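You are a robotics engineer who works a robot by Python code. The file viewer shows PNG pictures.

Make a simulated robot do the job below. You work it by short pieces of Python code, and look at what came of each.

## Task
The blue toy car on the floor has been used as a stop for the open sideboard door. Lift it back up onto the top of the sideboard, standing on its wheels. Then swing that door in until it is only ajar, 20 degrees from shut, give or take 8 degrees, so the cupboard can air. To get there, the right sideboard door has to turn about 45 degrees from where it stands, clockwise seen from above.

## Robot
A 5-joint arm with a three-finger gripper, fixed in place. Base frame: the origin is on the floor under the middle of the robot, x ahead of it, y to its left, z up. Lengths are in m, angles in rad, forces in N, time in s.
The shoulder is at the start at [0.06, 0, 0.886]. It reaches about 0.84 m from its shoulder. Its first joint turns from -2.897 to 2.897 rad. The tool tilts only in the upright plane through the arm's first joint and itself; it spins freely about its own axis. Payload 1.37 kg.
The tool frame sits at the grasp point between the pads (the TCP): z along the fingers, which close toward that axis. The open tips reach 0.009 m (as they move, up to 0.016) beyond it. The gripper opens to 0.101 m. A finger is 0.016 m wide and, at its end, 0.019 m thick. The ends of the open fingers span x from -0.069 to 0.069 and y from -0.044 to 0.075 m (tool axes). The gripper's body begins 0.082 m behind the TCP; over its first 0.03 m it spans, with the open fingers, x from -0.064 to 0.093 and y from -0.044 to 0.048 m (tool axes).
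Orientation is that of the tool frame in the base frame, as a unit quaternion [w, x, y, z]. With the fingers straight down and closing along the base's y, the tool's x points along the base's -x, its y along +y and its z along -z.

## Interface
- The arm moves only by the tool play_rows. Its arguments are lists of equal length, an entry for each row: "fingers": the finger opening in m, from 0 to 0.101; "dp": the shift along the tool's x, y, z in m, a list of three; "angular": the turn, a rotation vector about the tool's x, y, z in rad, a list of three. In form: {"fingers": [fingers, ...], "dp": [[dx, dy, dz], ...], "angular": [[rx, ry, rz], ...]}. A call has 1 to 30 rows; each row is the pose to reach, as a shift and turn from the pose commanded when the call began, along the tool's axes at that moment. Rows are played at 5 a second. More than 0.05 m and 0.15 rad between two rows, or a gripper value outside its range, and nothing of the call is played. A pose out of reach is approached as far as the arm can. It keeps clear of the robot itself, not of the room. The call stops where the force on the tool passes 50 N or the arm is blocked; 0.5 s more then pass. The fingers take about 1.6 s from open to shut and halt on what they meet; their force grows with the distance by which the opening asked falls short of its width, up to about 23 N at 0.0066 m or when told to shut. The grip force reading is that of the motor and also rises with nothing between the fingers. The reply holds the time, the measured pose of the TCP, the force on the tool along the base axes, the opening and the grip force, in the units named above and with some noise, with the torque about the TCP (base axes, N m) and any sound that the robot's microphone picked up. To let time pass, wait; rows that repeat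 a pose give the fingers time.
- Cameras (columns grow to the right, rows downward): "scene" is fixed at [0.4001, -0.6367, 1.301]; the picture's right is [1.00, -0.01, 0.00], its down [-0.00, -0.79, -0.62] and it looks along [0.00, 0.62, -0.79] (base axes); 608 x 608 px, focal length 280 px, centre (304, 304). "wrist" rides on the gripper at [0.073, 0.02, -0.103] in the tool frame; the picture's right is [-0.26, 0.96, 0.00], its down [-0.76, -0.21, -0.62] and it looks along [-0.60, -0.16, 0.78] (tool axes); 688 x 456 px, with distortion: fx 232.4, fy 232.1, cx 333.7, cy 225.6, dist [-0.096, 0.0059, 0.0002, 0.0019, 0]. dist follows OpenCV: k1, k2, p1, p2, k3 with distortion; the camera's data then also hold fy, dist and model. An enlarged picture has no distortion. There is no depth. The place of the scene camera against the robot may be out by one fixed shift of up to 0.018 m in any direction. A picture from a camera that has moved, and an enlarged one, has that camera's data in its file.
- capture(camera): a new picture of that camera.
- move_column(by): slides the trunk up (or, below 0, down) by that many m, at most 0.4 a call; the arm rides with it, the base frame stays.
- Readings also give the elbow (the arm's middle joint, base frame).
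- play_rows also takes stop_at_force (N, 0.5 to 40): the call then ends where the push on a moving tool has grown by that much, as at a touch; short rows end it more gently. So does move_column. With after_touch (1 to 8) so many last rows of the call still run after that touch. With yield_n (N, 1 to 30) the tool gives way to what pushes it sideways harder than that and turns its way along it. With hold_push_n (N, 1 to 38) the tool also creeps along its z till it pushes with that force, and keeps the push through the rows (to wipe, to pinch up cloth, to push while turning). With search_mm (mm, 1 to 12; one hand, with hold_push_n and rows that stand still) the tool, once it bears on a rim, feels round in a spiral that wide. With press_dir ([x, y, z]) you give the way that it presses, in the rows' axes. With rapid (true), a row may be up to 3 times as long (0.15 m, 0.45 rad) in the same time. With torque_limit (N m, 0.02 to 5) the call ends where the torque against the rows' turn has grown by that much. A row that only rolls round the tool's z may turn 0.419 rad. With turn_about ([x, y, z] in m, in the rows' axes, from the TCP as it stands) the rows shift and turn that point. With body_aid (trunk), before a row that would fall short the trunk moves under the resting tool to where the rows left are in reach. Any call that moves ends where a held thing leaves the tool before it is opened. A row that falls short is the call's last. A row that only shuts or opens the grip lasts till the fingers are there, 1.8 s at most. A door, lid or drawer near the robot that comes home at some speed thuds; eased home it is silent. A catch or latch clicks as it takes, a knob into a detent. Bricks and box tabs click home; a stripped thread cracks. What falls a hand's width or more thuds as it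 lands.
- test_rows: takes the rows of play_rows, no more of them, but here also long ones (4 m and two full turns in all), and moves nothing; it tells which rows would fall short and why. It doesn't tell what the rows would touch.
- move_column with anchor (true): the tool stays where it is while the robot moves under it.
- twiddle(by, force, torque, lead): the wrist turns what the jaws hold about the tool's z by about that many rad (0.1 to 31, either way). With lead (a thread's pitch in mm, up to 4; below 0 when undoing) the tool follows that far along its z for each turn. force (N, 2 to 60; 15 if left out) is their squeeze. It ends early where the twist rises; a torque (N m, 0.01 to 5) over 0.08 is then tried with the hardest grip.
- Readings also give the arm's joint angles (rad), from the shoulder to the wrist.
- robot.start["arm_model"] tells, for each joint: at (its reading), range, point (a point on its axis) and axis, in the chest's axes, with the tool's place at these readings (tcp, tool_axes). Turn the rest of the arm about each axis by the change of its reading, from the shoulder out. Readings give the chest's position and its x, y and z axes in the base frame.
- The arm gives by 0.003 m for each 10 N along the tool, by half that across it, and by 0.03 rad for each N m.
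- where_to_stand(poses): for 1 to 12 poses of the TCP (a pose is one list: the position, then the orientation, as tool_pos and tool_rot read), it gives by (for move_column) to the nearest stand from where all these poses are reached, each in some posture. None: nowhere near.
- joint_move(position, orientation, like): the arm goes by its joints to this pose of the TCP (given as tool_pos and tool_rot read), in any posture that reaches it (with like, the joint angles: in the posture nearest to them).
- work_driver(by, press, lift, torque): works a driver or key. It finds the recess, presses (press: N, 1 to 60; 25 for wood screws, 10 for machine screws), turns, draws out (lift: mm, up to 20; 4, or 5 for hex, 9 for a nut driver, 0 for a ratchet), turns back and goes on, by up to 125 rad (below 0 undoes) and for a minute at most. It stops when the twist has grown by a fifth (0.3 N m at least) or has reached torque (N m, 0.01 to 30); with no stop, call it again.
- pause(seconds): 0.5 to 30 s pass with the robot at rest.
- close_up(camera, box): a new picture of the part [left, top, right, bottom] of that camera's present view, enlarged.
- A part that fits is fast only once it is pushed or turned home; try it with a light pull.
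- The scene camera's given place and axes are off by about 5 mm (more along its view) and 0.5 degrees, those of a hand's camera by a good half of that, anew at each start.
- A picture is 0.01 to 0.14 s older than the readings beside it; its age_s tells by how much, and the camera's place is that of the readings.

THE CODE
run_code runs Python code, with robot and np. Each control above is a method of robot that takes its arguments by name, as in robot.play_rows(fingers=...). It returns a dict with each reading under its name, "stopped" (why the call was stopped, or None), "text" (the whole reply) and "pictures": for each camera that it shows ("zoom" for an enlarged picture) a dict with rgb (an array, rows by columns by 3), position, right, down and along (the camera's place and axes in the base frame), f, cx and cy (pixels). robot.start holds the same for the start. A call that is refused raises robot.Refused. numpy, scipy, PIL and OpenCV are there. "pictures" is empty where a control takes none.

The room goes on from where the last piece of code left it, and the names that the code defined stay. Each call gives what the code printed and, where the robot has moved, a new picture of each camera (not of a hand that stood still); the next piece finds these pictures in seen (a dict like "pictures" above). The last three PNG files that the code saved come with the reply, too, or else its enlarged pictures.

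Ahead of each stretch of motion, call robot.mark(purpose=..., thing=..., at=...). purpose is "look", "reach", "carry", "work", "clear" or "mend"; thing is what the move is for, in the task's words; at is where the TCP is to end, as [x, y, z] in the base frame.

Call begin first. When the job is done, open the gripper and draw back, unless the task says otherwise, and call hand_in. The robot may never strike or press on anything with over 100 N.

Request:
begin()

```text
The code runs in /workdir/runs/start0.
clock: 0.0
tool_pos: [0.2998, -0.2618, 0.9844]
tool_rot: [0.0, -0.001, 1.0, -0.001]
wrist_force: [-0.2, 1.8, -0.4]
moment: [-0.01, 0.0, 0.0]
finger_gap: 0.0981
finger_force: 0.0
joint angles: [0.827, 0.166, 0.0, 1.517, 0.0, 1.459, -0.827]
elbow: [0.1215, -0.0664, 1.2132]
trunk travel left (down, up): [-0.285, 0.305]
chest position: [-0.0002, 0.0014, 0.8861]
chest axes: [[1.0, 0.0, 0.0006], [0.0, 1.0, -0.0001], [-0.0006, 0.0001, 1.0]]
at 0 s; pictures: scene, wrist
```

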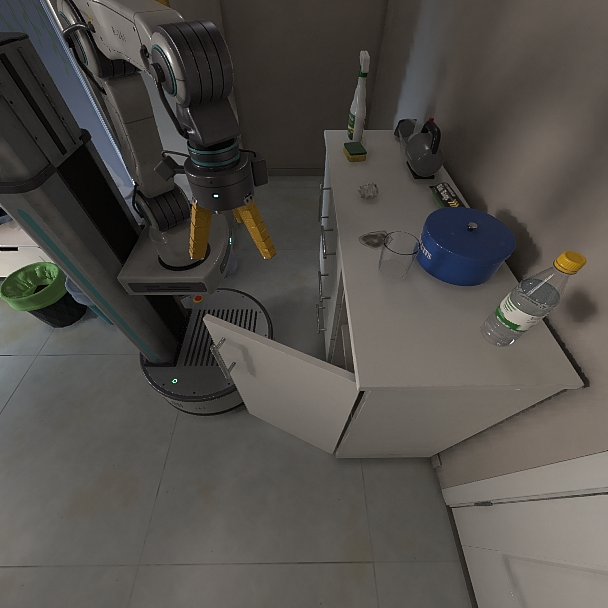

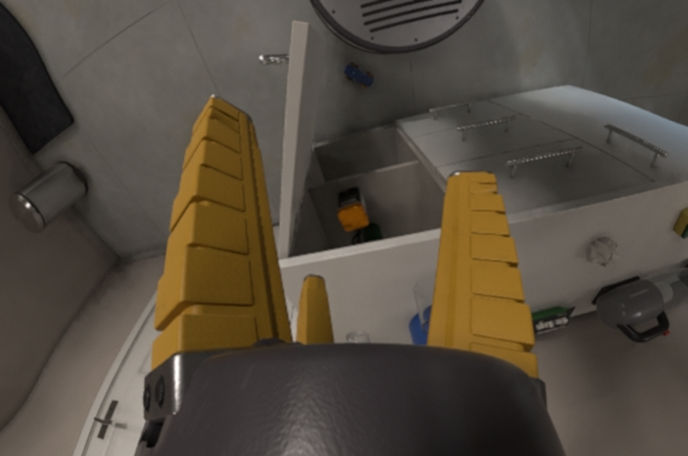

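```python
import json
s=robot.start
for k,v in s.items():
    if k!='pictures': print(k, v)
for c,p in s['pictures'].items():
    print(c,{k:v for k,v in p.items() if k!='rgb'})
z=robot.close_up(camera='wrist',box=[300,20,420,130])
print(z['text'])
print({k:v for k,v in z['pictures']['zoom'].items() if k!='rgb'})
z2=robot.close_up(camera='scene',box=[130,250,400,480])
z3=robot.close_up(camera='scene',box=[300,100,600,420])
```

```text
stopped None
text clock: 0.0
tool_pos: [0.2998, -0.2618, 0.9844]
tool_rot: [0.0, -0.001, 1.0, -0.001]
wrist_force: [-0.2, 1.8, -0.4]
moment: [-0.01, 0.0, 0.0]
finger_gap: 0.0981
finger_force: 0.0
joint angles: [0.827, 0.166, 0.0, 1.517, 0.0, 1.459, -0.827]
elbow: [0.1215, -0.0664, 1.2132]
trunk travel left (down, up): [-0.285, 0.305]
chest position: [-0.0002, 0.0014, 0.8861]
chest axes: [[1.0, 0.0, 0.0006], [0.0, 1.0, -0.0001], [-0.0006, 0.0001, 1.0]]
clock 0.0
tool_pos [0.2998, -0.2618, 0.9844]
tool_rot [0.0, -0.001, 1.0, -0.001]
wrist_force [-0.2, 1.8, -0.4]
moment [-0.01, 0.0, 0.0]
finger_gap 0.0981
finger_force 0.0
joint angles [0.827, 0.166, 0.0, 1.517, 0.0, 1.459, -0.827]
elbow [0.1215, -0.0664, 1.2132]
trunk travel left (down, up) [-0.285, 0.305]
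chest position [-0.0002, 0.0014, 0.8861]
chest axes [[1.0, 0.0, 0.0006], [0.0, 1.0, -0.0001], [-0.0006, 0.0001, 1.0]]
arm_model {'at': [0.82711, 0.16563, 0.0, 1.51739, 0.0, 1.45857, -0.82711], 'range': [[-2.86234, 2.86234], [-1.46608, 2.05949], [0.0, 0.0], [0.03491, 2.56563], [0.0, 0.0], [-2.00713, 2.00713], [-3.00197, 3.00197]], 'point': [[0.0604, -0.0001, -0.1563], [0.0605, -0.0001, 0.0], [0.0719, -0.0124, 0.1], [0.1218, -0.0665, 0.3274], [0.1811, -0.131, 0.3527], [0.3015, -0.2619, 0.3326], [0.3015, -0.2619, 0.2626]], 'axis': [[-0.0006, 0.0001, -1.0], [0.736, 0.677, -0.0003], [0.0, 0.0, 0.0], [0.736, 0.677, -0.0003], [0.0, 0.0, 0.0], [0.736, 0.677, -0.0003], [-0.0006, 0.0001, -1.0]], 'slides': [False, False, False, False, False, False, False], 'tcp': [0.3014, -0.2619, 0.0976], 'tool_axes': [[-1.0, 0.0, 0.0006], [0.0, 1.0, 0.0001], [-0.0006, 0.0001, -1.0]]}
scene {'position': array([ 0.4001, -0.6367,  1.301 ]), 'right': array([ 1.    , -0.0061,  0.    ]), 'down': array([-0.0048, -0.7872, -0.6167]), 'along': array([ 0.0038,  0.6167, -0.7872]), 'f': 279.5, 'cx': 304.0, 'cy': 304.0, 'age_s': 0.029}
wrist {'position': array([ 0.2256, -0.2424,  1.0882]), 'right': array([2.640e-01, 9.645e-01, 3.000e-04]), 'down': array([ 0.7563, -0.2072,  0.6206]), 'along': array([ 0.5986, -0.1636, -0.7841]), 'f': 232.4, 'cx': 333.7, 'cy': 225.6, 'fy': 232.1, 'dist': array([-0.096 ,  0.0059,  0.0002,  0.0019,  0.    ]), 'model': 'radial', 'age_s': 0.032}
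3.44 times; it has an f, cx and cy of its own
{'position': array([ 0.2256, -0.2424,  1.0882]), 'right': array([2.640e-01, 9.645e-01, 3.000e-04]), 'down': array([ 0.7563, -0.2072,  0.6206]), 'along': array([ 0.5986, -0.1636, -0.7841]), 'f': 799.6, 'cx': 244.2, 'cy': 787.4, 'age_s': 0.032}
at 0 s; pictures: 002_zoom.png, 003_zoom.png, 004_zoom.png
```

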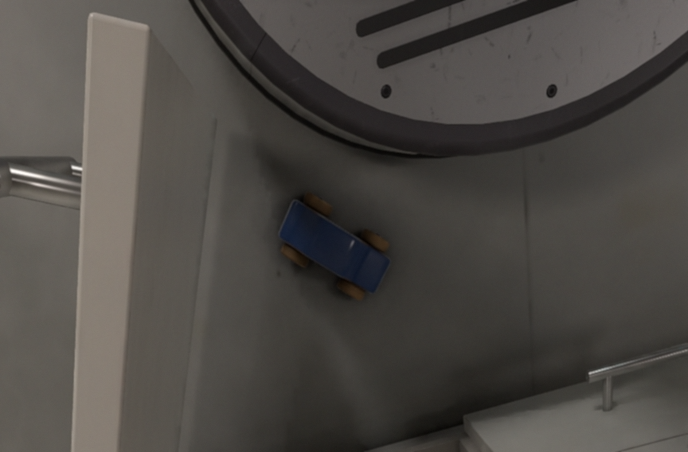

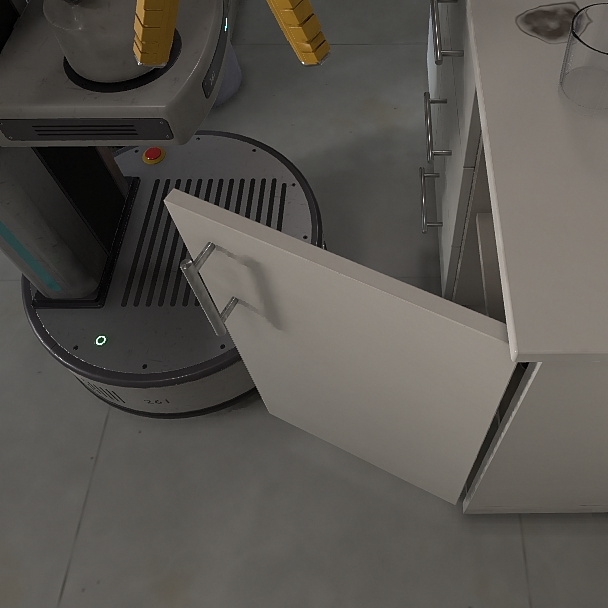

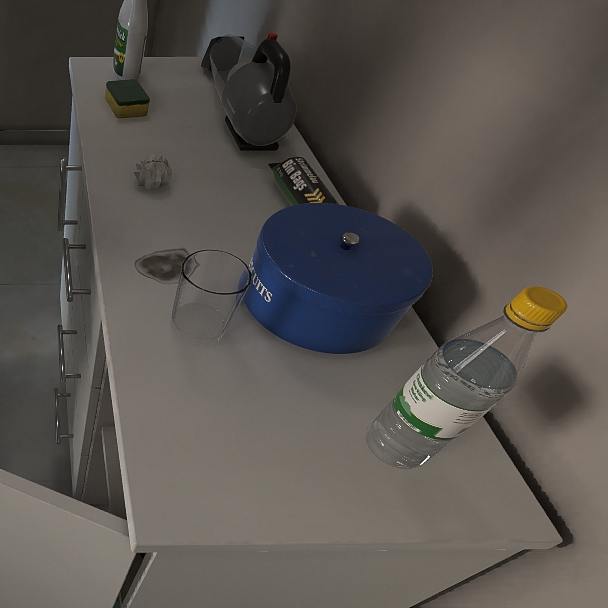

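```python
import cv2
from PIL import Image
from scipy.spatial.transform import Rotation as Rot
def ray(p,u,v):
    if 'dist' in p and p.get('dist') is not None:
        K=np.array([[p['f'],0,p['cx']],[0,p.get('fy',p['f']),p['cy']],[0,0,1]])
        x,y=cv2.undistortPointsIter(np.array([[[u,v]]],float),K,np.array(p['dist']),None,None,(3,100,1e-9))[0,0]
    else:
        x=(u-p['cx'])/p['f'];y=(v-p['cy'])/p['f']
    d=np.array(p['right'])*x+np.array(p['down'])*y+np.array(p['along'])
    return np.array(p['position']),d/np.linalg.norm(d)
def onz(p,u,v,z):
    o,d=ray(p,u,v);return o+d*(z-o[2])/d[2]
def tri(*obs):
    A=np.zeros((3,3));b=np.zeros(3);R=[]
    for p,u,v in obs:
        o,d=ray(p,u,v);M=np.eye(3)-np.outer(d,d);A+=M;b+=M@o;R.append((o,M))
    X=np.linalg.solve(A,b)
    return X,[round(float(np.linalg.norm(M@(X-o))),4) for o,M in R]
def proj(p,X):
    d=np.array(X)-p['position'];x=d@p['right']/(d@p['along']);y=d@p['down']/(d@p['along'])
    if p.get('dist') is not None:
        k1,k2,p1,p2,k3=p['dist'];r=x*x+y*y;f=1+k1*r+k2*r*r+k3*r**3
        x,y=x*f+2*p1*x*y+p2*(r+2*x*x),y*f+p1*(r+2*y*y)+2*p2*x*y
    return np.array([p['cx']+p['f']*x,p['cy']+p.get('fy',p['f'])*y])
np.set_printoptions(precision=4,suppress=True)
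W0=s['pictures']['wrist'];S0=s['pictures']['scene']
Zw=z['pictures']['zoom'];Zs=z2['pictures']['zoom'];Zt=z3['pictures']['zoom']
print('door tip outer',tri((Zw,90,13),(Zs,164,197)))
print('door tip inner',tri((Zw,149,26),(Zs,174,189)))
for uv in [(295,199),(279,237),(391,260),(374,293)]: print('car',onz(Zw,*uv,0.03))
for uv in [(317,204),(374,240),(295,256),(350,289)]: print('wheel',onz(Zw,*uv,0.015))
a=robot.close_up(camera='wrist',box=[335,52,383,96]);Zcar=a['pictures']['zoom']
a=robot.close_up(camera='wrist',box=[250,130,470,290]);Zw2=a['pictures']['zoom']
a=robot.close_up(camera='wrist',box=[400,60,688,300]);Zw3=a['pictures']['zoom']
```

```text
door tip outer (array([ 0.1823, -0.2756,  0.7945]), [0.0044, 0.0044])
door tip inner (array([ 0.188 , -0.2618,  0.7892]), [0.0046, 0.0046])
car [ 0.2758 -0.1996  0.03  ]
car [ 0.3038 -0.2241  0.03  ]
car [ 0.357  -0.1093  0.03  ]
car [ 0.3831 -0.1327  0.03  ]
wheel [ 0.2871 -0.177   0.015 ]
wheel [ 0.3354 -0.1227  0.015 ]
wheel [ 0.3267 -0.2107  0.015 ]
wheel [ 0.3742 -0.157   0.015 ]
at 0 s; pictures: 005_zoom.png, 006_zoom.png, 007_zoom.png
```

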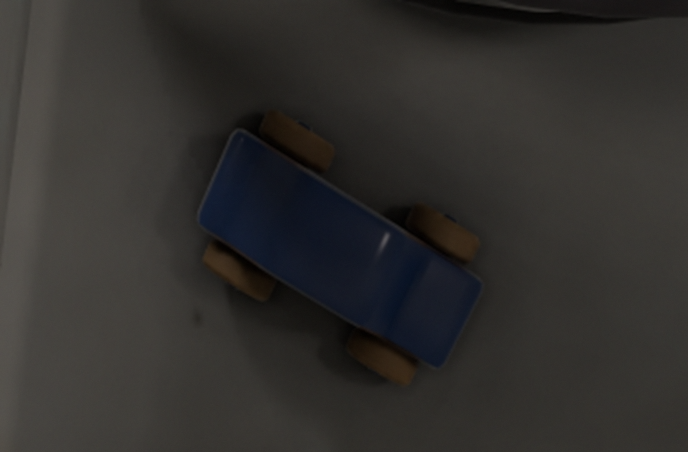

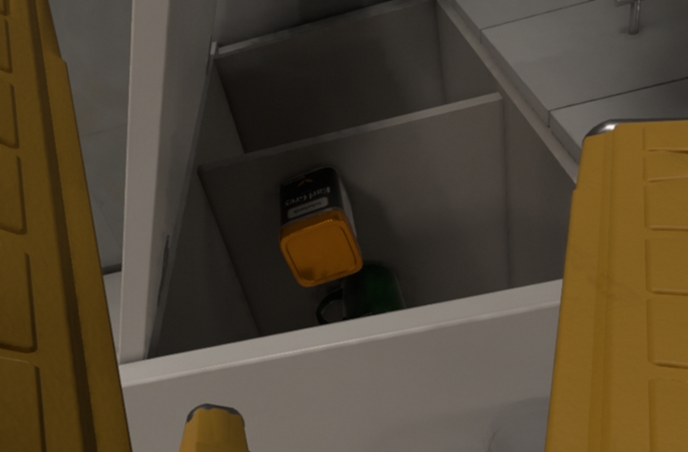

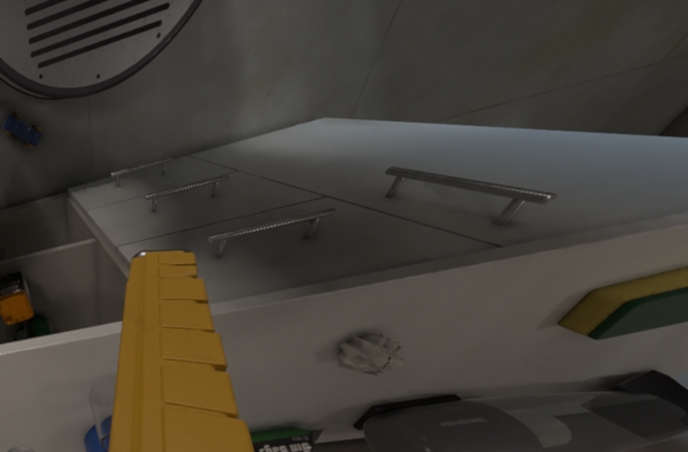

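```python
print('paper',tri((Zw3,368,352),(Zt,153,171)))
print('handle top drawer near end',tri((Zw3,210,239),(Zt,70,300)))
print('handle top drawer far end',tri((Zw3,334,211),(Zt,66,240)))
print('left door handle near end',tri((Zw3,387,171),(Zt,60,235)))
print('left door handle far end',tri((Zw3,553,197),(Zt,63,159)))
print('sponge corner',tri((Zw3,558,322),(Zt,117,118)))
for zz in [0.80,0.81,0.82,0.83]:
    print(zz,'scene front edge',onz(Zt,133,547,zz),onz(Zt,70,58,zz),'back',onz(Zt,560,542,zz))
    print('   wrist',onz(Zw2,125,384,zz),onz(Zw2,557,300,zz),onz(Zw3,680,228,zz))
print('floor corner scene',onz(Zs,464,513,0),onz(S0,432,457,0))
print('wrist bottom',onz(Zw2,218,48,0.02),onz(Zw2,435,-3,0.02),onz(Zw3,324,118,0.02),onz(Zw3,68,189,0.02))
print('door top outer edge',onz(Zs,164,197,0.79),onz(Zs,508,341,0.79),'inner',onz(Zs,174,189,0.79),onz(Zs,506,324,0.79))
print('wrist door top outer edge',onz(Zw,90,13,0.79),onz(Zw2,121,362,0.79),'inner',onz(Zw,149,26,0.79),onz(Zw2,145,358,0.79))
print('door bottom',onz(Zs,270,413,0.01),onz(Zs,457,504,0.01), onz(Zw,216,118,0.01))
for zz in [0.0,0.1,0.2,0.25]:
    print('base rim',zz,[onz(Zw,*uv,zz) for uv in [(215,45),(300,120),(420,157),(560,135),(680,65)]])
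a=robot.close_up(camera='scene',box=[100,130,300,330]);Zr=a['pictures']['zoom']
a=robot.close_up(camera='scene',box=[0,0,300,300])
a=robot.close_up(camera='scene',box=[190,300,290,400]);Zh=a['pictures']['zoom']
```

```text
paper (array([0.6019, 0.1609, 0.8393]), [0.0048, 0.0048])
handle top drawer near end (array([0.4709, 0.0292, 0.6896]), [0.0004, 0.0004])
handle top drawer far end (array([0.4711, 0.1868, 0.6928]), [0.0008, 0.0008])
left door handle near end (array([0.4698, 0.3193, 0.6122]), [0.0027, 0.0027])
left door handle far end (array([0.4678, 0.3251, 0.7729]), [0.0025, 0.0025])
sponge corner (array([0.5524, 0.2727, 0.8717]), [0.0042, 0.0042])
0.8 scene front edge [ 0.5009 -0.4413  0.8   ] [0.5009 0.7321 0.8   ] back [ 0.9183 -0.4388  0.8   ]
   wrist [ 0.5146 -0.4227  0.8   ] [ 0.5136 -0.1384  0.8   ] [0.5211 0.4305 0.8   ]
0.81 scene front edge [ 0.4989 -0.4452  0.81  ] [0.4989 0.7048 0.81  ] back [ 0.908  -0.4428  0.81  ]
   wrist [ 0.5046 -0.4164  0.81  ] [ 0.5036 -0.142   0.81  ] [0.5108 0.4071 0.81  ]
0.82 scene front edge [ 0.4969 -0.4491  0.82  ] [0.4969 0.6774 0.82  ] back [ 0.8976 -0.4467  0.82  ]
   wrist [ 0.4946 -0.4102  0.82  ] [ 0.4936 -0.1456  0.82  ] [0.5006 0.3838 0.82  ]
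0.83 scene front edge [ 0.4948 -0.453   0.83  ] [0.4949 0.6501 0.83  ] back [ 0.8873 -0.4507  0.83  ]
   wrist [ 0.4845 -0.4039  0.83  ] [ 0.4836 -0.1492  0.83  ] [0.4903 0.3605 0.83  ]
floor corner scene [ 0.5339 -0.4257  0.    ] [ 0.9312 -0.425   0.    ]
wrist bottom [ 0.5525 -0.419   0.02  ] [ 0.5671 -0.0553  0.02  ] [0.5469 0.7488 0.02  ] [ 0.5445 -0.0444  0.02  ]
door top outer edge [ 0.1759 -0.2734  0.79  ] [ 0.4999 -0.4247  0.79  ] inner [ 0.1838 -0.2636  0.79  ] [ 0.5    -0.4094  0.79  ]
wrist door top outer edge [ 0.1858 -0.2745  0.79  ] [ 0.5031 -0.4226  0.79  ] inner [ 0.1924 -0.26    0.79  ] [ 0.5038 -0.4052  0.79  ]
door bottom [ 0.1596 -0.2481  0.01  ] [ 0.5212 -0.4126  0.01  ] [ 0.1893 -0.2624  0.01  ]
base rim 0.0 [array([ 0.135 , -0.2476,  0.    ]), array([ 0.2137, -0.1783,  0.    ]), array([ 0.2772, -0.0614,  0.    ]), array([0.298 , 0.0835, 0.    ]), array([0.2735, 0.2021, 0.    ])]
base rim 0.1 [array([ 0.1433, -0.2471,  0.1   ]), array([ 0.2148, -0.1842,  0.1   ]), array([ 0.2725, -0.078 ,  0.1   ]), array([0.2913, 0.0535, 0.1   ]), array([0.2691, 0.1613, 0.1   ])]
base rim 0.2 [array([ 0.1517, -0.2466,  0.2   ]), array([ 0.2159, -0.1901,  0.2   ]), array([ 0.2677, -0.0947,  0.2   ]), array([0.2847, 0.0236, 0.2   ]), array([0.2647, 0.1204, 0.2   ])]
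base rim 0.25 [array([ 0.1558, -0.2464,  0.25  ]), array([ 0.2164, -0.1931,  0.25  ]), array([ 0.2653, -0.103 ,  0.25  ]), array([0.2813, 0.0086, 0.25  ]), array([0.2625, 0.1   , 0.25  ])]
at 0 s; pictures: 008_zoom.png, 009_zoom.png, 010_zoom.png
```

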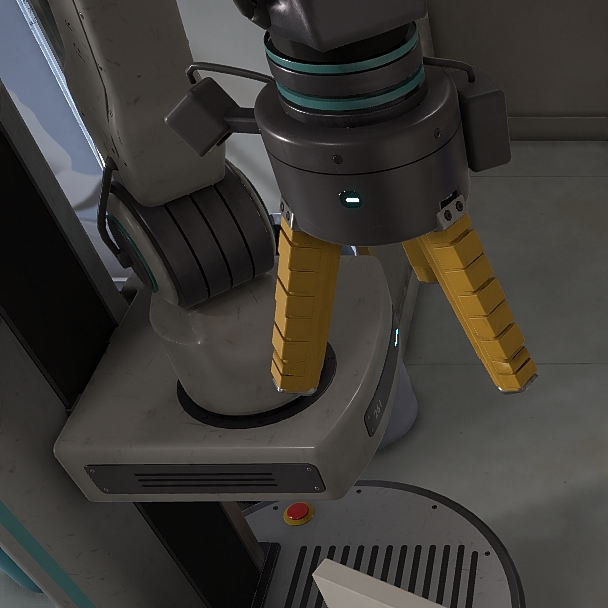

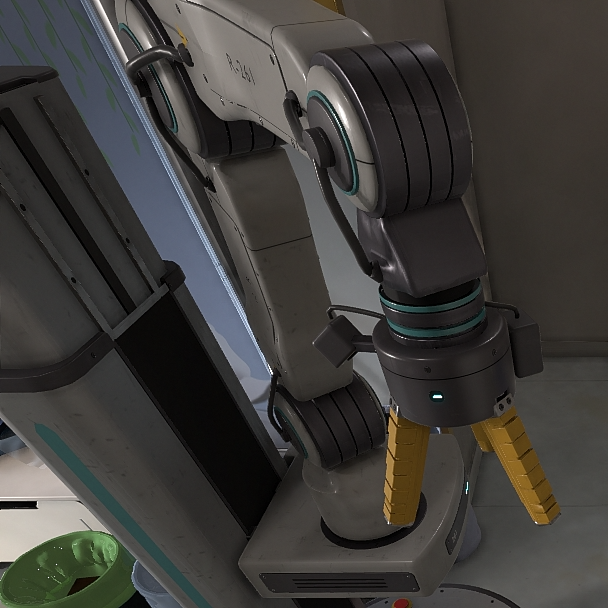

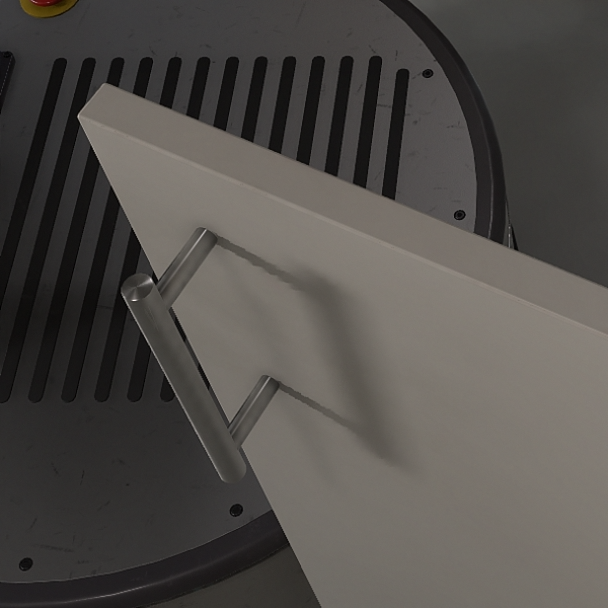

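```python
H=0.815
for n,uv in dict(glass=(198,322),stainL=(135,265),stainR=(198,262),stainN=(165,283),stainF=(170,249),paper=(153,180),tinN=(335,352),tinL=(243,300),bottle=(398,440),bags=(285,200),bagsF=(270,165),kettle=(250,148),sponge=(127,112)).items():
    print(n,onz(Zt,*uv,H))
def Rdown(yaw_deg):
    # yaw: turn about base z from the start orientation (tool x=-X, y=+Y)
    return Rot.from_euler('z',yaw_deg,degrees=True)*Rot.from_matrix(np.diag([-1.,1,-1]))
def q_of(R):
    x,y,z_,w=R.as_quat();return [float(w),float(x),float(y),float(z_)]
def R_of(q): return Rot.from_quat([q[1],q[2],q[3],q[0]])
for yaw in [48.7,-131.3]:
    r=robot.where_to_stand(poses=[[0.33,-0.166,0.02]+q_of(Rdown(yaw)),[0.33,-0.166,0.25]+q_of(Rdown(yaw))]);print(yaw,r['text'])
for P in [(0.59,0.05),(0.57,-0.30),(0.58,-0.32)]:
    r=robot.where_to_stand(poses=[[*P,0.835]+q_of(Rdown(60)),[*P,0.90]+q_of(Rdown(60))]);print(P,r['text'])
for uv in [(58,447),(90,500),(340,497),(392,300)]: print('platform',onz(Zr,*uv,0.73),onz(Zr,*uv,0.67))
```

```text
glass [ 0.6188 -0.15    0.815 ]
stainL [ 0.5523 -0.0358  0.815 ]
stainR [ 0.643  -0.0297  0.815 ]
stainN [ 0.5886 -0.0744  0.815 ]
stainF [0.6081 0.0001 0.815 ]
paper [0.6106 0.1848 0.815 ]
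tinN [ 0.7766 -0.2027  0.815 ]
tinL [ 0.6872 -0.1091  0.815 ]
bottle [ 0.7987 -0.3302  0.815 ]
bags [0.8141 0.1247 0.815 ]
bagsF [0.8202 0.2311 0.815 ]
kettle [0.8007 0.289  0.815 ]
sponge [0.5959 0.4289 0.815 ]
48.7 by: -0.2
-131.3 by: -0.2
(0.59, 0.05) by: 0.2
(0.57, -0.3) by: None
(0.58, -0.32) by: None
platform [-0.1158 -0.09    0.73  ] [-0.17   -0.0326  0.67  ]
platform [-0.062  -0.1542  0.73  ] [-0.1106 -0.1035  0.67  ]
platform [ 0.1566 -0.1521  0.73  ] [ 0.131  -0.1012  0.67  ]
platform [0.1578 0.127  0.73  ] [0.1323 0.2072 0.67  ]
at 0 s; pictures: scene, wrist
```

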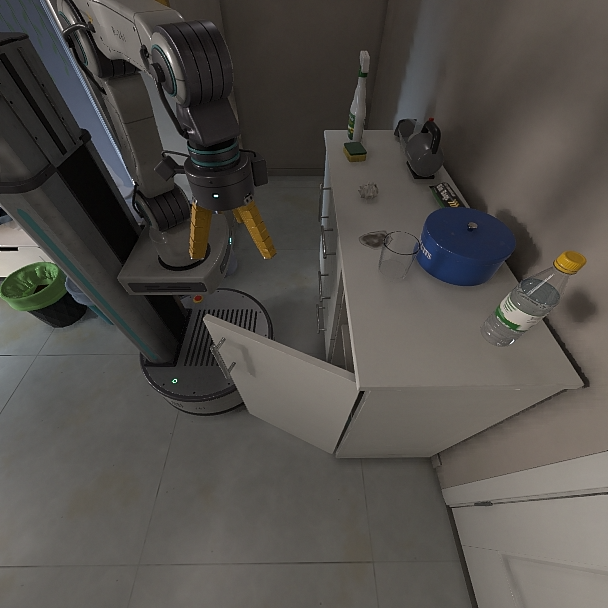

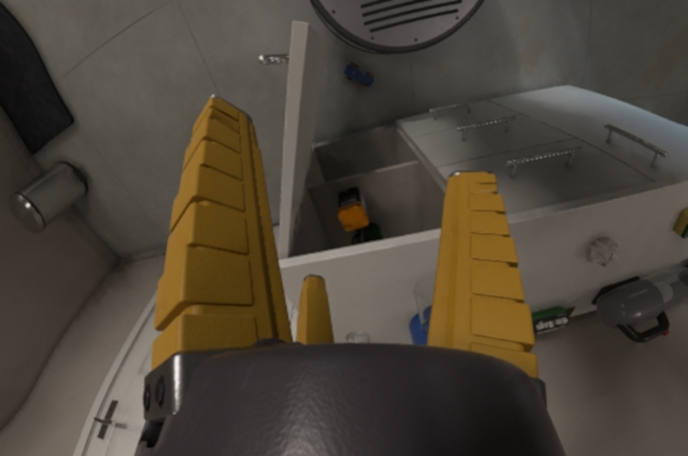

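```python
from scipy.interpolate import PchipInterpolator
cmd={'p':np.array(s['tool_pos']),'R':R_of(s['tool_rot'])}
def sync(r):
    cmd['p']=np.array(r['tool_pos']);cmd['R']=R_of(r['tool_rot'])
def rows(P,Rs,F):
    R0=cmd['R'];p0=cmd['p']
    return dict(fingers=[float(f) for f in F],dp=[R0.inv().apply(np.array(p)-p0).tolist() for p in P],angular=[(R0.inv()*R).as_rotvec().tolist() for R in Rs])
def prof(n,ramp=3):
    v=np.array([min(1,(i+0.7)/ramp,(n-i-0.3)/ramp) for i in range(n)]);return np.cumsum(v)/v.sum()
def bez(C,n,ramp=3):
    C=np.array(C,float);from math import comb
    t=np.linspace(0,1,400);k=len(C)-1
    B=sum(comb(k,i)*np.outer((1-t)**(k-i)*t**i,C[i]) for i in range(k+1))
    return along(B,n,ramp)
def along(B,n,ramp=3):
    L=np.r_[0,np.cumsum(np.linalg.norm(np.diff(B,axis=0),axis=1))];u=prof(n,ramp)
    return np.c_[[np.interp(u*L[-1],L,B[:,j]) for j in range(3)]].T,u
def sm(x): x=np.clip(x,0,1);return x*x*(3-2*x)
def doordist(p): return (p[0]-0.19)*0.417+(p[1]+0.261)*0.909
p0=cmd['p'];car=np.array([0.331,-0.166])
P,u=bez([p0,[0.331,-0.160,0.98],[0.331,-0.155,0.93],[*car,0.88],[*car,0.55]],15)
Y=48.7*sm(np.arange(1,16)/12);F=0.098+(0.09-0.098)*np.ones(15)
for p,y in zip(P,Y): print(p,round(y,1),round(doordist(p),3))
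rw=rows(P,[Rdown(y) for y in Y],F)
print(robot.test_rows(**rw)['text'])
```

```text
[ 0.3025 -0.2528  0.9839] 1.0 0.054
[ 0.3091 -0.2312  0.981 ] 3.6 0.077
[ 0.319  -0.1985  0.9694] 7.6 0.111
[ 0.3266 -0.1736  0.9396] 12.6 0.136
[ 0.3294 -0.1653  0.9004] 18.3 0.145
[ 0.3304 -0.1635  0.8602] 24.4 0.147
[ 0.3308 -0.1634  0.8199] 30.4 0.147
[ 0.3309 -0.1639  0.7796] 36.1 0.147
[ 0.331  -0.1645  0.7394] 41.1 0.146
[ 0.331  -0.1651  0.6991] 45.1 0.146
[ 0.331  -0.1655  0.6588] 47.7 0.146
[ 0.331  -0.1658  0.6185] 48.7 0.145
[ 0.331  -0.166   0.5822] 48.7 0.145
[ 0.331  -0.166   0.5594] 48.7 0.145
[ 0.331 -0.166  0.55 ] 48.7 0.145
every row is in reach
at 0 s; pictures: scene, wrist
```

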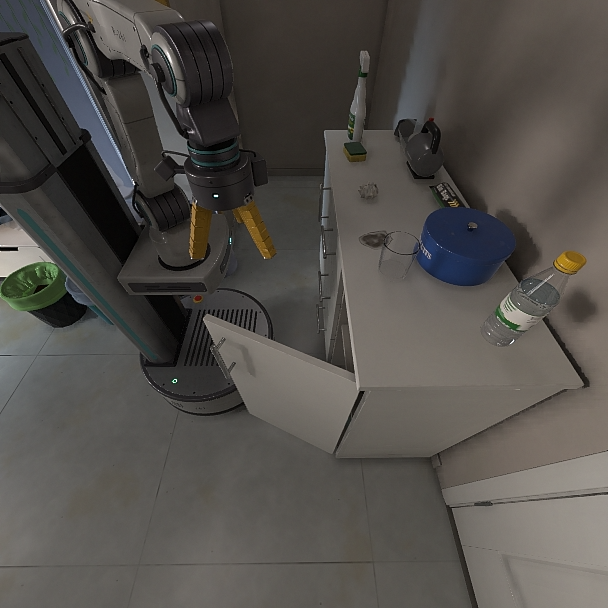

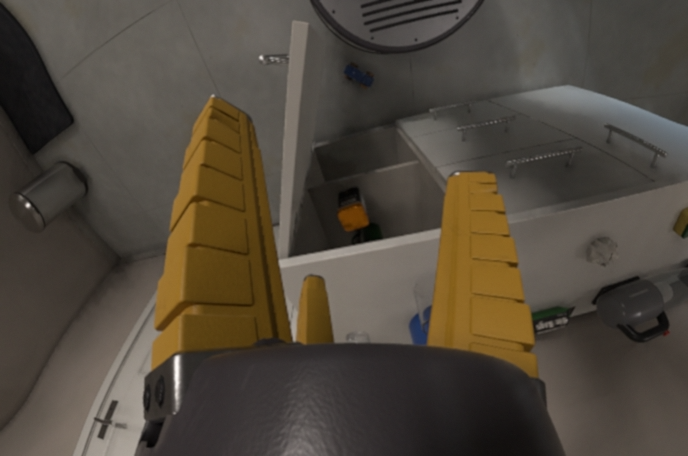

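```python
def go(P,Rs,F,**kw):
    r=robot.play_rows(**rows(P,Rs,F),**kw)
    if r['stopped'] is None: cmd['p']=np.array(P[-1]);cmd['R']=Rs[-1]
    else: sync(r)
    print(r['text']);return r
robot.mark(purpose='reach',thing='blue toy car',at=[0.331,-0.166,0.025])
r=go(P,[Rdown(y) for y in Y],[0.101]*15)
W1=r['pictures'].get('wrist')
print(r['pictures'].keys())
def zoom_at(X,half,cam='wrist'):
    p=robot.capture(camera=cam)['pictures'][cam];u,v=proj(p,X);h,w=p['rgb'].shape[:2]
    hx=half*w/h
    box=[int(max(0,u-hx)),int(max(0,v-half)),int(min(w,u+hx)),int(min(h,v+half))]
    return robot.close_up(camera=cam,box=box)['pictures']['zoom']
Z1=zoom_at([*car,0.02],40)
```

```text
clock: 3.5
tool_pos: [0.3323, -0.1649, 0.5496]
tool_rot: [0.001, -0.41, 0.912, 0.001]
wrist_force: [-0.3, 0.4, 0.1]
moment: [-0.02, 0.03, 0.0]
finger_gap: 0.0981
finger_force: 0.2
joint angles: [0.543, 0.967, 0.0, 2.225, 0.0, -0.049, -1.388]
elbow: [0.3185, -0.1546, 1.0492]
joints allow a turn about the tool's z of: [4.363, -1.571]
trunk travel left (down, up): [-0.285, 0.305]
chest position: [0.0002, 0.0014, 0.8861]
chest axes: [[1.0, 0.0, 0.0001], [0.0, 1.0, -0.0001], [-0.0001, 0.0001, 1.0]]
dict_keys([])
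at 4 s; pictures: scene, wrist, 021_zoom.png
```

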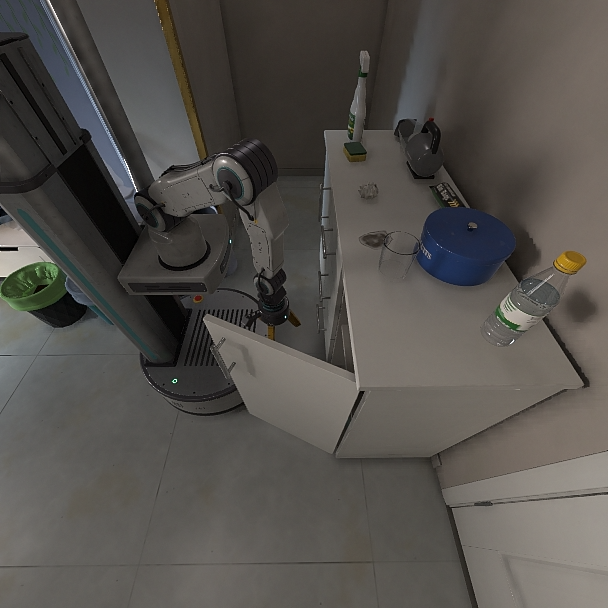

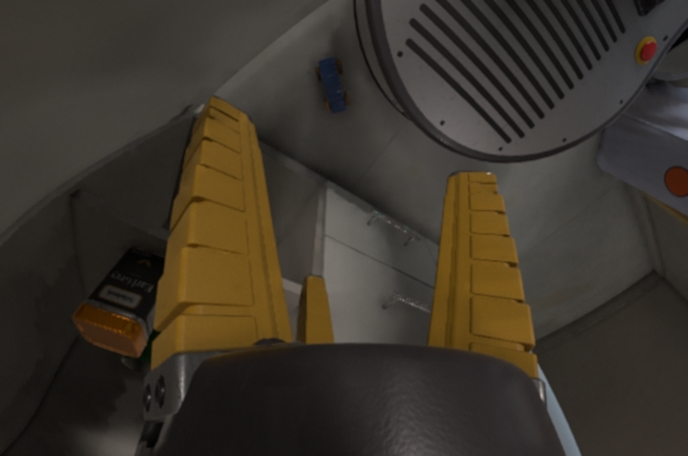

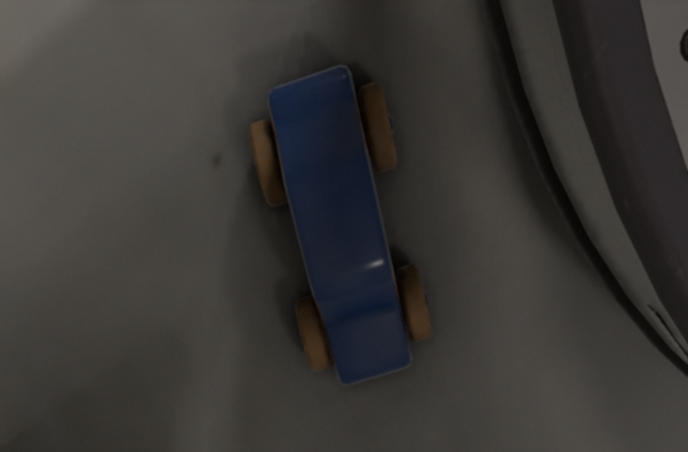

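```python
W1=seen['wrist']
for uv in [(268,90),(348,64),(341,385),(412,365)]: print('car',onz(Z1,*uv,0.03))
for uv in [(267,162),(379,127),(313,333),(415,302)]: print('wheel',onz(Z1,*uv,0.015))
print('spot',tri((Z1,217,160),(Zcar,198,318)),onz(Z1,217,160,0),onz(Zcar,198,318,0))
r=robot.move_column(by=-0.23);print(r['text'])
cmd['p']=cmd['p']+[0,0,-0.23]
Z2=zoom_at([*car,0.02],55)
```

```text
car [ 0.3017 -0.2263  0.03  ]
car [ 0.2751 -0.202   0.03  ]
car [ 0.3836 -0.1353  0.03  ]
car [ 0.3567 -0.1108  0.03  ]
wheel [ 0.3256 -0.2136  0.015 ]
wheel [ 0.2865 -0.1777  0.015 ]
wheel [ 0.3739 -0.1583  0.015 ]
wheel [ 0.3349 -0.1235  0.015 ]
spot (array([ 0.3356, -0.2324,  0.0378]), [0.0004, 0.0004]) [ 0.3392 -0.234   0.    ] [ 0.3399 -0.232   0.    ]
clock: 6.9
tool_pos: [0.332, -0.1644, 0.3208]
tool_rot: [0.001, -0.41, 0.912, 0.001]
wrist_force: [-0.7, 0.7, -0.4]
moment: [0.02, -0.01, -0.02]
finger_gap: 0.0981
finger_force: 0.2
joint angles: [0.543, 0.967, 0.0, 2.229, 0.0, -0.052, -1.388]
elbow: [0.3155, -0.1543, 0.8203]
trunk travel left (down, up): [-0.055, 0.535]
chest position: [0.0002, -0.0011, 0.6569]
chest axes: [[1.0, 0.0, 0.0001], [0.0, 1.0, -0.0001], [-0.0001, 0.0001, 1.0]]
at 7 s; pictures: scene, wrist, 025_zoom.png
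```

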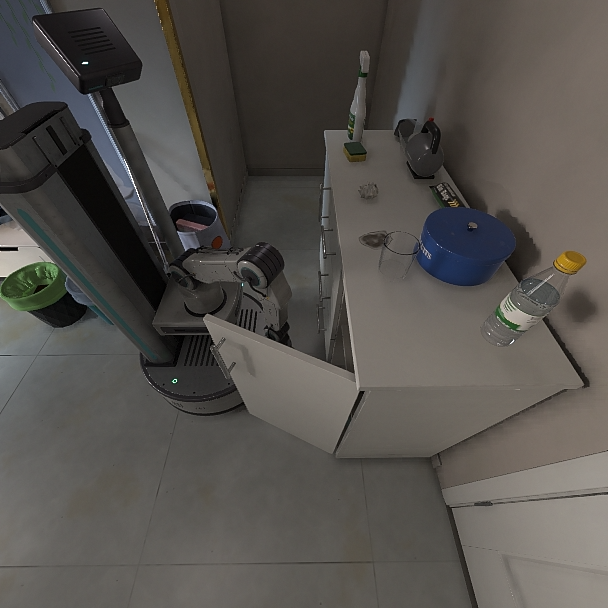

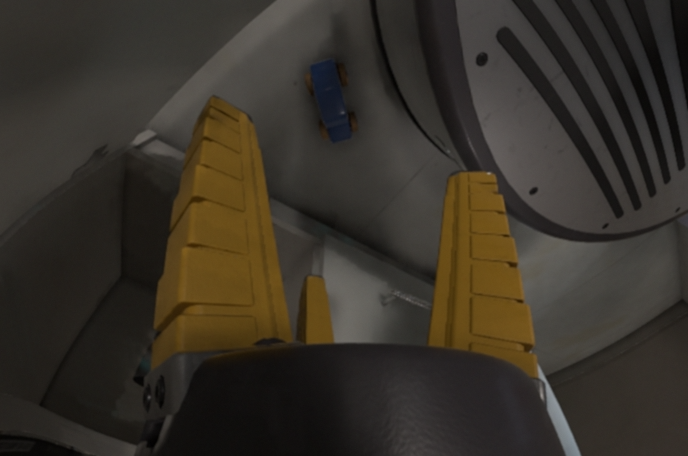

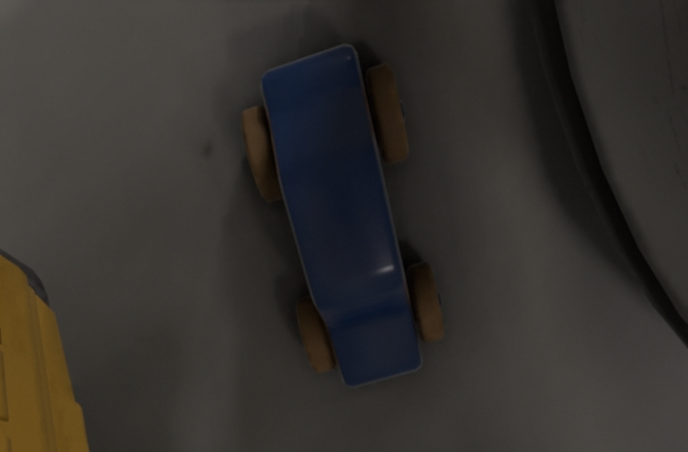

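```python
W2=seen['wrist']
for uv in [(261,73),(353,42),(345,388),(423,369)]: print('car',onz(Z2,*uv,0.03))
wh=np.array([onz(Z2,*uv,0.016) for uv in [(262,154),(388,114),(315,337),(426,303)]]);print(wh,wh.mean(0))
ax=(wh[2]+wh[3]-wh[0]-wh[1])/2;print(np.degrees(np.arctan2(ax[1],ax[0])),np.linalg.norm(ax))
print('spot',onz(Z2,207,149,0))
print('screw',tri((W2,482,59),(W1,400,54),(Zw,386,91)),tri((W2,534,190),(W1,442,123),(Zw,552,91)))
for uv in [(372,5),(385,70),(415,125),(450,160)]:
    X=onz(W2,*uv,0.03);print('base low',X,np.hypot(*X[:2]))
for uv in [(413,10),(432,100),(460,160),(560,240)]:
    X=onz(W2,*uv,0.19);print('base rim',X,np.hypot(*X[:2]))
g=wh.mean(0)[:2]
Pt=[[*g,zz] for zz in np.linspace(0.29,0.02,10)]
print(robot.test_rows(**rows(Pt,[Rdown(48.7)]*10,[0.101]*10))['text'])
```

```text
car [ 0.2996 -0.2264  0.03  ]
car [ 0.2728 -0.2024  0.03  ]
car [ 0.3817 -0.1357  0.03  ]
car [ 0.3549 -0.1105  0.03  ]
[[ 0.324  -0.2135  0.016 ]
 [ 0.2845 -0.178   0.016 ]
 [ 0.3736 -0.1576  0.016 ]
 [ 0.3335 -0.1232  0.016 ]] [ 0.3289 -0.1681  0.016 ]
48.314312418127926 0.07411780387063847
spot [ 0.3374 -0.2343  0.    ]
screw (array([ 0.2165, -0.1253,  0.251 ]), [0.0022, 0.0012, 0.0018]) (array([0.2505, 0.0024, 0.2484]), [0.0028, 0.0019, 0.0019])
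base low [ 0.1921 -0.1958  0.03  ] 0.2743261013152405
base low [ 0.2446 -0.1315  0.03  ] 0.27773950785517726
base low [ 0.2784 -0.0387  0.03  ] 0.28108775669527497
base low [0.2863 0.0588 0.03  ] 0.29226513919597996
base rim [ 0.2065 -0.1718  0.19  ] 0.2686133039263875
base rim [ 0.2479 -0.1099  0.19  ] 0.27117450038214264
base rim [ 0.2723 -0.0397  0.19  ] 0.27518367067268223
base rim [0.2594 0.1986 0.19  ] 0.32672448191408254
every row is in reach
at 7 s; pictures: scene, wrist
```

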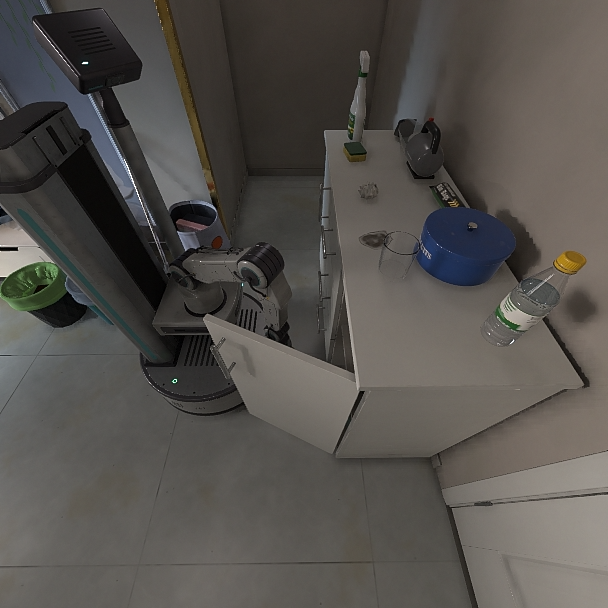

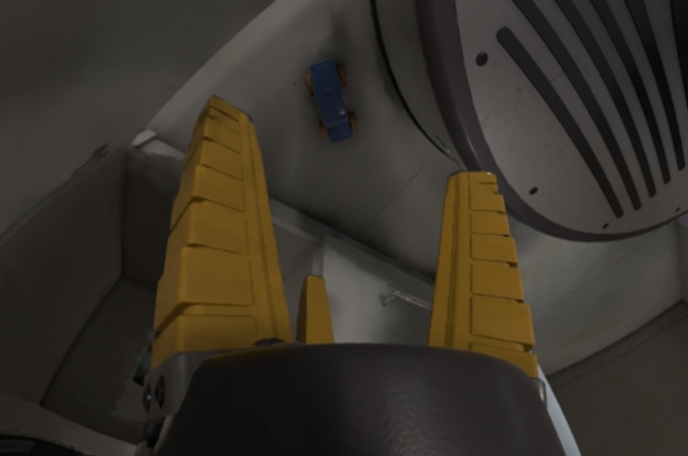

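```python
car=np.array([0.328,-0.168]);yaw=48.4
ey=np.array([-np.sin(np.radians(yaw)),np.cos(np.radians(yaw))]);ex=np.array([np.cos(np.radians(yaw)),np.sin(np.radians(yaw))])
g=car-0.018*ey;print(g,doordist(g))
sync(r);cmd['R']=Rdown(48.4)
p0=cmd['p']
P,u=bez([p0,[*g,0.25],[*g,0.11]],8)
robot.mark(purpose='reach',thing='blue toy car',at=[*map(float,g),0.022])
r=go(P,[Rdown(yaw)]*8,[0.101]*8)
Z3=zoom_at([*car,0.02],85)
Zf=robot.close_up(camera='wrist',box=[400,155,560,300])['pictures']['zoom']
Zf2=robot.close_up(camera='wrist',box=[160,80,320,240])['pictures']['zoom']
```

```text
[ 0.3415 -0.18  ] 0.136832811775866
clock: 8.8
tool_pos: [0.3422, -0.1808, 0.1087]
tool_rot: [0.001, -0.41, 0.912, 0.001]
wrist_force: [0.1, 0.1, 0.3]
moment: [0.02, 0.02, 0.02]
finger_gap: 0.0981
finger_force: 0.1
joint angles: [0.567, 1.609, 0.0, 1.665, 0.0, -0.133, -1.412]
elbow: [0.3446, -0.1799, 0.6091]
joints allow a turn about the tool's z of: [0.524, -1.571]
trunk travel left (down, up): [-0.055, 0.535]
chest position: [0.0003, -0.0011, 0.6568]
chest axes: [[1.0, 0.0, 0.0], [0.0, 1.0, 0.0], [0.0, 0.0, 1.0]]
at 9 s; pictures: scene, wrist, 031_zoom.png, 032_zoom.png, 033_zoom.png
```

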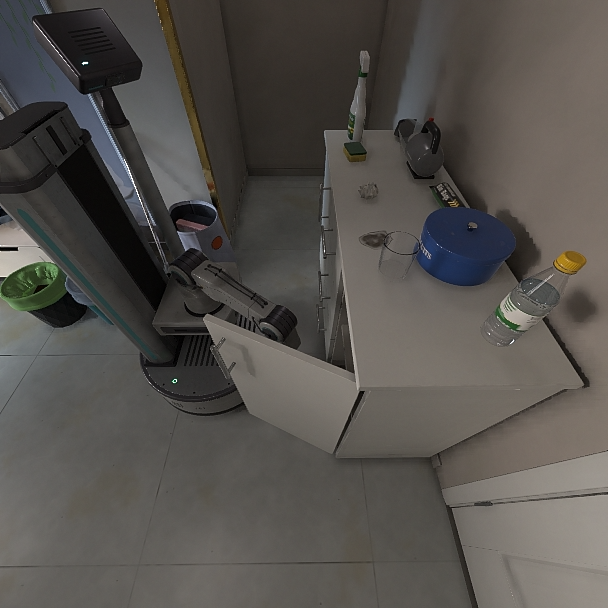

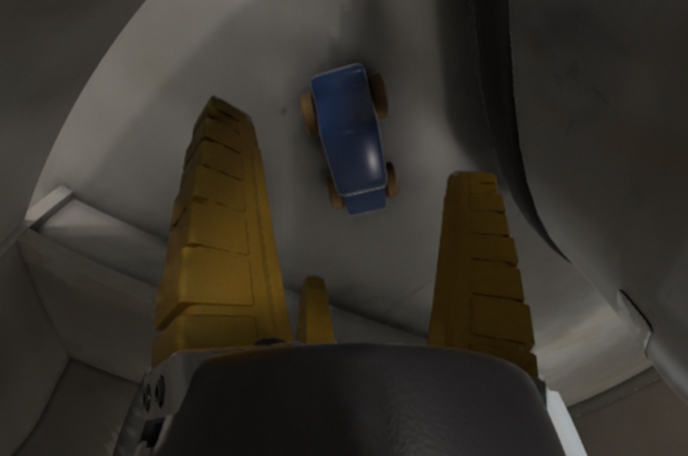

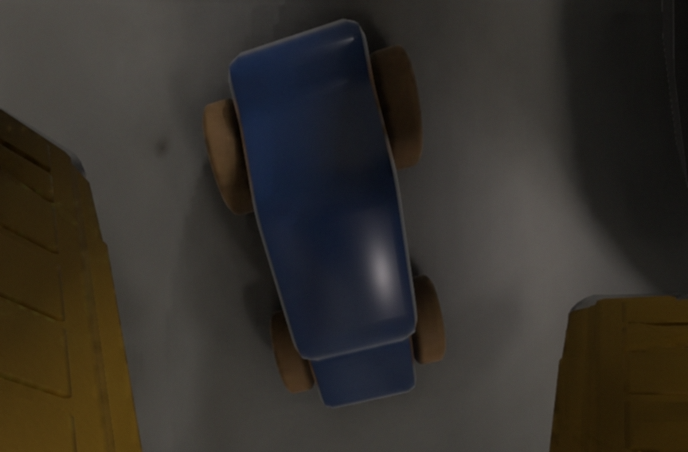

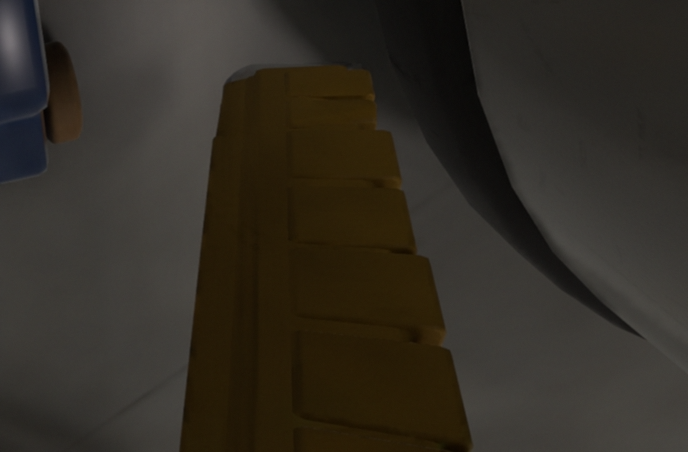

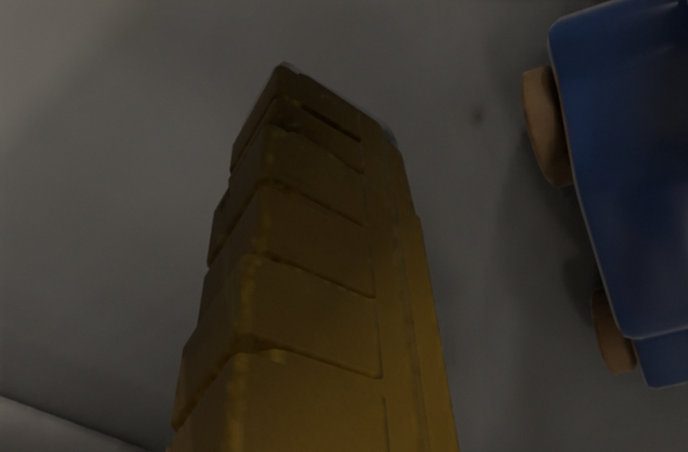

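```python
W3=seen['wrist'];tp=np.array(r['tool_pos']);tR=R_of(r['tool_rot'])
def carf(X): d=X[:2]-car;return np.array([d@ex,d@ey,X[2]])
def onplane(p,u,v,n,X0):
    o,d=ray(p,u,v);n=np.array(n);return o+d*((np.array(X0)-o)@n)/(d@n)
print('spot',onz(Z3,161,147,0))
for n,(a,b) in dict(rear=((229,68),(363,30)),mid=((255,210),(395,170)),roof=((296,349),(416,325)),front=((324,402),(415,383))).items():
    for zz in [0.03,0.04,0.05,0.06,0.07]:
        A=carf(onz(Z3,*a,zz));B=carf(onz(Z3,*b,zz));print(n,A,B,round(B[1]-A[1],4))
for uv in [(206,105),(208,160),(232,212),(403,47),(420,105),(419,162),(273,318),(287,388),(430,278),(443,358)]: print('wheel',uv,carf(onz(Z3,*uv,0.018)))
# finger inner edge, on its side plane
for uv in [(226,84),(218,135),(213,140),(200,280),(182,445),(372,70),(470,440)]:
    X=onplane(Zf,*uv,tR.apply([1,0,0]),tp+tR.apply([0.008,0,0]));print('single',uv,tR.inv().apply(X-tp))
nn=np.array([0.5,0.866,0])
for uv in [(400,152),(414,212),(457,440),(282,64)]:
    X=onplane(Zf2,*uv,tR.apply(nn),tp+tR.apply(0.008*nn));print('pair',uv,tR.inv().apply(X-tp),carf(X))
print('tcp',carf(tp))
im=Z3['rgb'].astype(float);Image.fromarray(np.clip(255*(im/140)**0.8,0,255).astype('uint8')).resize((1376,904),Image.BICUBIC).save('b.png')
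```

```text
spot [ 0.339  -0.2341  0.    ]
rear [-0.0597 -0.0187  0.03  ] [-0.0583  0.0185  0.03  ] 0.0372
rear [-0.0604 -0.0176  0.04  ] [-0.0591  0.0175  0.04  ] 0.0351
rear [-0.061  -0.0165  0.05  ] [-0.0598  0.0166  0.05  ] 0.0331
rear [-0.0617 -0.0155  0.06  ] [-0.0606  0.0156  0.06  ] 0.0311
rear [-0.0624 -0.0144  0.07  ] [-0.0613  0.0147  0.07  ] 0.0291
mid [-0.0215 -0.0231  0.03  ] [-0.0215  0.0215  0.03  ] 0.0447
mid [-0.0242 -0.0218  0.04  ] [-0.0242  0.0204  0.04  ] 0.0422
mid [-0.027  -0.0205  0.05  ] [-0.027   0.0193  0.05  ] 0.0398
mid [-0.0298 -0.0192  0.06  ] [-0.0298  0.0181  0.06  ] 0.0373
mid [-0.0325 -0.0179  0.07  ] [-0.0325  0.017   0.07  ] 0.0349
roof [ 0.0307 -0.0234  0.03  ] [0.0327 0.021  0.03  ] 0.0445
roof [ 0.0251 -0.0221  0.04  ] [0.027  0.0199 0.04  ] 0.0421
roof [ 0.0195 -0.0208  0.05  ] [0.0212 0.0188 0.05  ] 0.0396
roof [ 0.0139 -0.0194  0.06  ] [0.0155 0.0177 0.06  ] 0.0372
roof [ 0.0083 -0.0181  0.07  ] [0.0098 0.0167 0.07  ] 0.0348
front [ 0.0571 -0.0188  0.03  ] [0.0577 0.0175 0.03  ] 0.0363
front [ 0.0501 -0.0177  0.04  ] [0.0506 0.0166 0.04  ] 0.0343
front [ 0.043  -0.0167  0.05  ] [0.0436 0.0157 0.05  ] 0.0323
front [ 0.036  -0.0156  0.06  ] [0.0365 0.0148 0.06  ] 0.0303
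front [ 0.0289 -0.0145  0.07  ] [0.0294 0.0139 0.07  ] 0.0284
wheel (206, 105) [-0.0518 -0.0298  0.018 ]
wheel (208, 160) [-0.0371 -0.0346  0.018 ]
wheel (232, 212) [-0.0196 -0.0324  0.018 ]
wheel (403, 47) [-0.0504  0.03    0.018 ]
wheel (420, 105) [-0.0345  0.033   0.018 ]
wheel (419, 162) [-0.0185  0.0307  0.018 ]
wheel (273, 318) [ 0.022  -0.0301  0.018 ]
wheel (287, 388) [ 0.0545 -0.0334  0.018 ]
wheel (430, 278) [0.0218 0.0297 0.018 ]
wheel (443, 358) [0.0572 0.031  0.018 ]
single (226, 84) [ 0.008   0.0614 -0.0021]
single (218, 135) [ 0.008   0.0548 -0.0164]
single (213, 140) [ 0.008   0.0536 -0.0175]
single (200, 280) [ 0.008   0.0417 -0.0459]
single (182, 445) [ 0.008   0.0323 -0.0675]
single (372, 70) [ 0.008   0.0817 -0.008 ]
single (470, 440) [ 0.008   0.0563 -0.071 ]
pair (400, 152) [ 0.0548 -0.0224  0.0047] [-0.0549 -0.0415  0.1039]
pair (414, 212) [ 0.0483 -0.0186 -0.0105] [-0.0484 -0.0378  0.1191]
pair (457, 440) [ 0.0322 -0.0094 -0.0515] [-0.0325 -0.0286  0.1601]
pair (282, 64) [ 0.0719 -0.0323  0.0005] [-0.0721 -0.0514  0.108 ]
tcp [-0.0001 -0.0191  0.1087]
at 9 s; pictures: b.png
```

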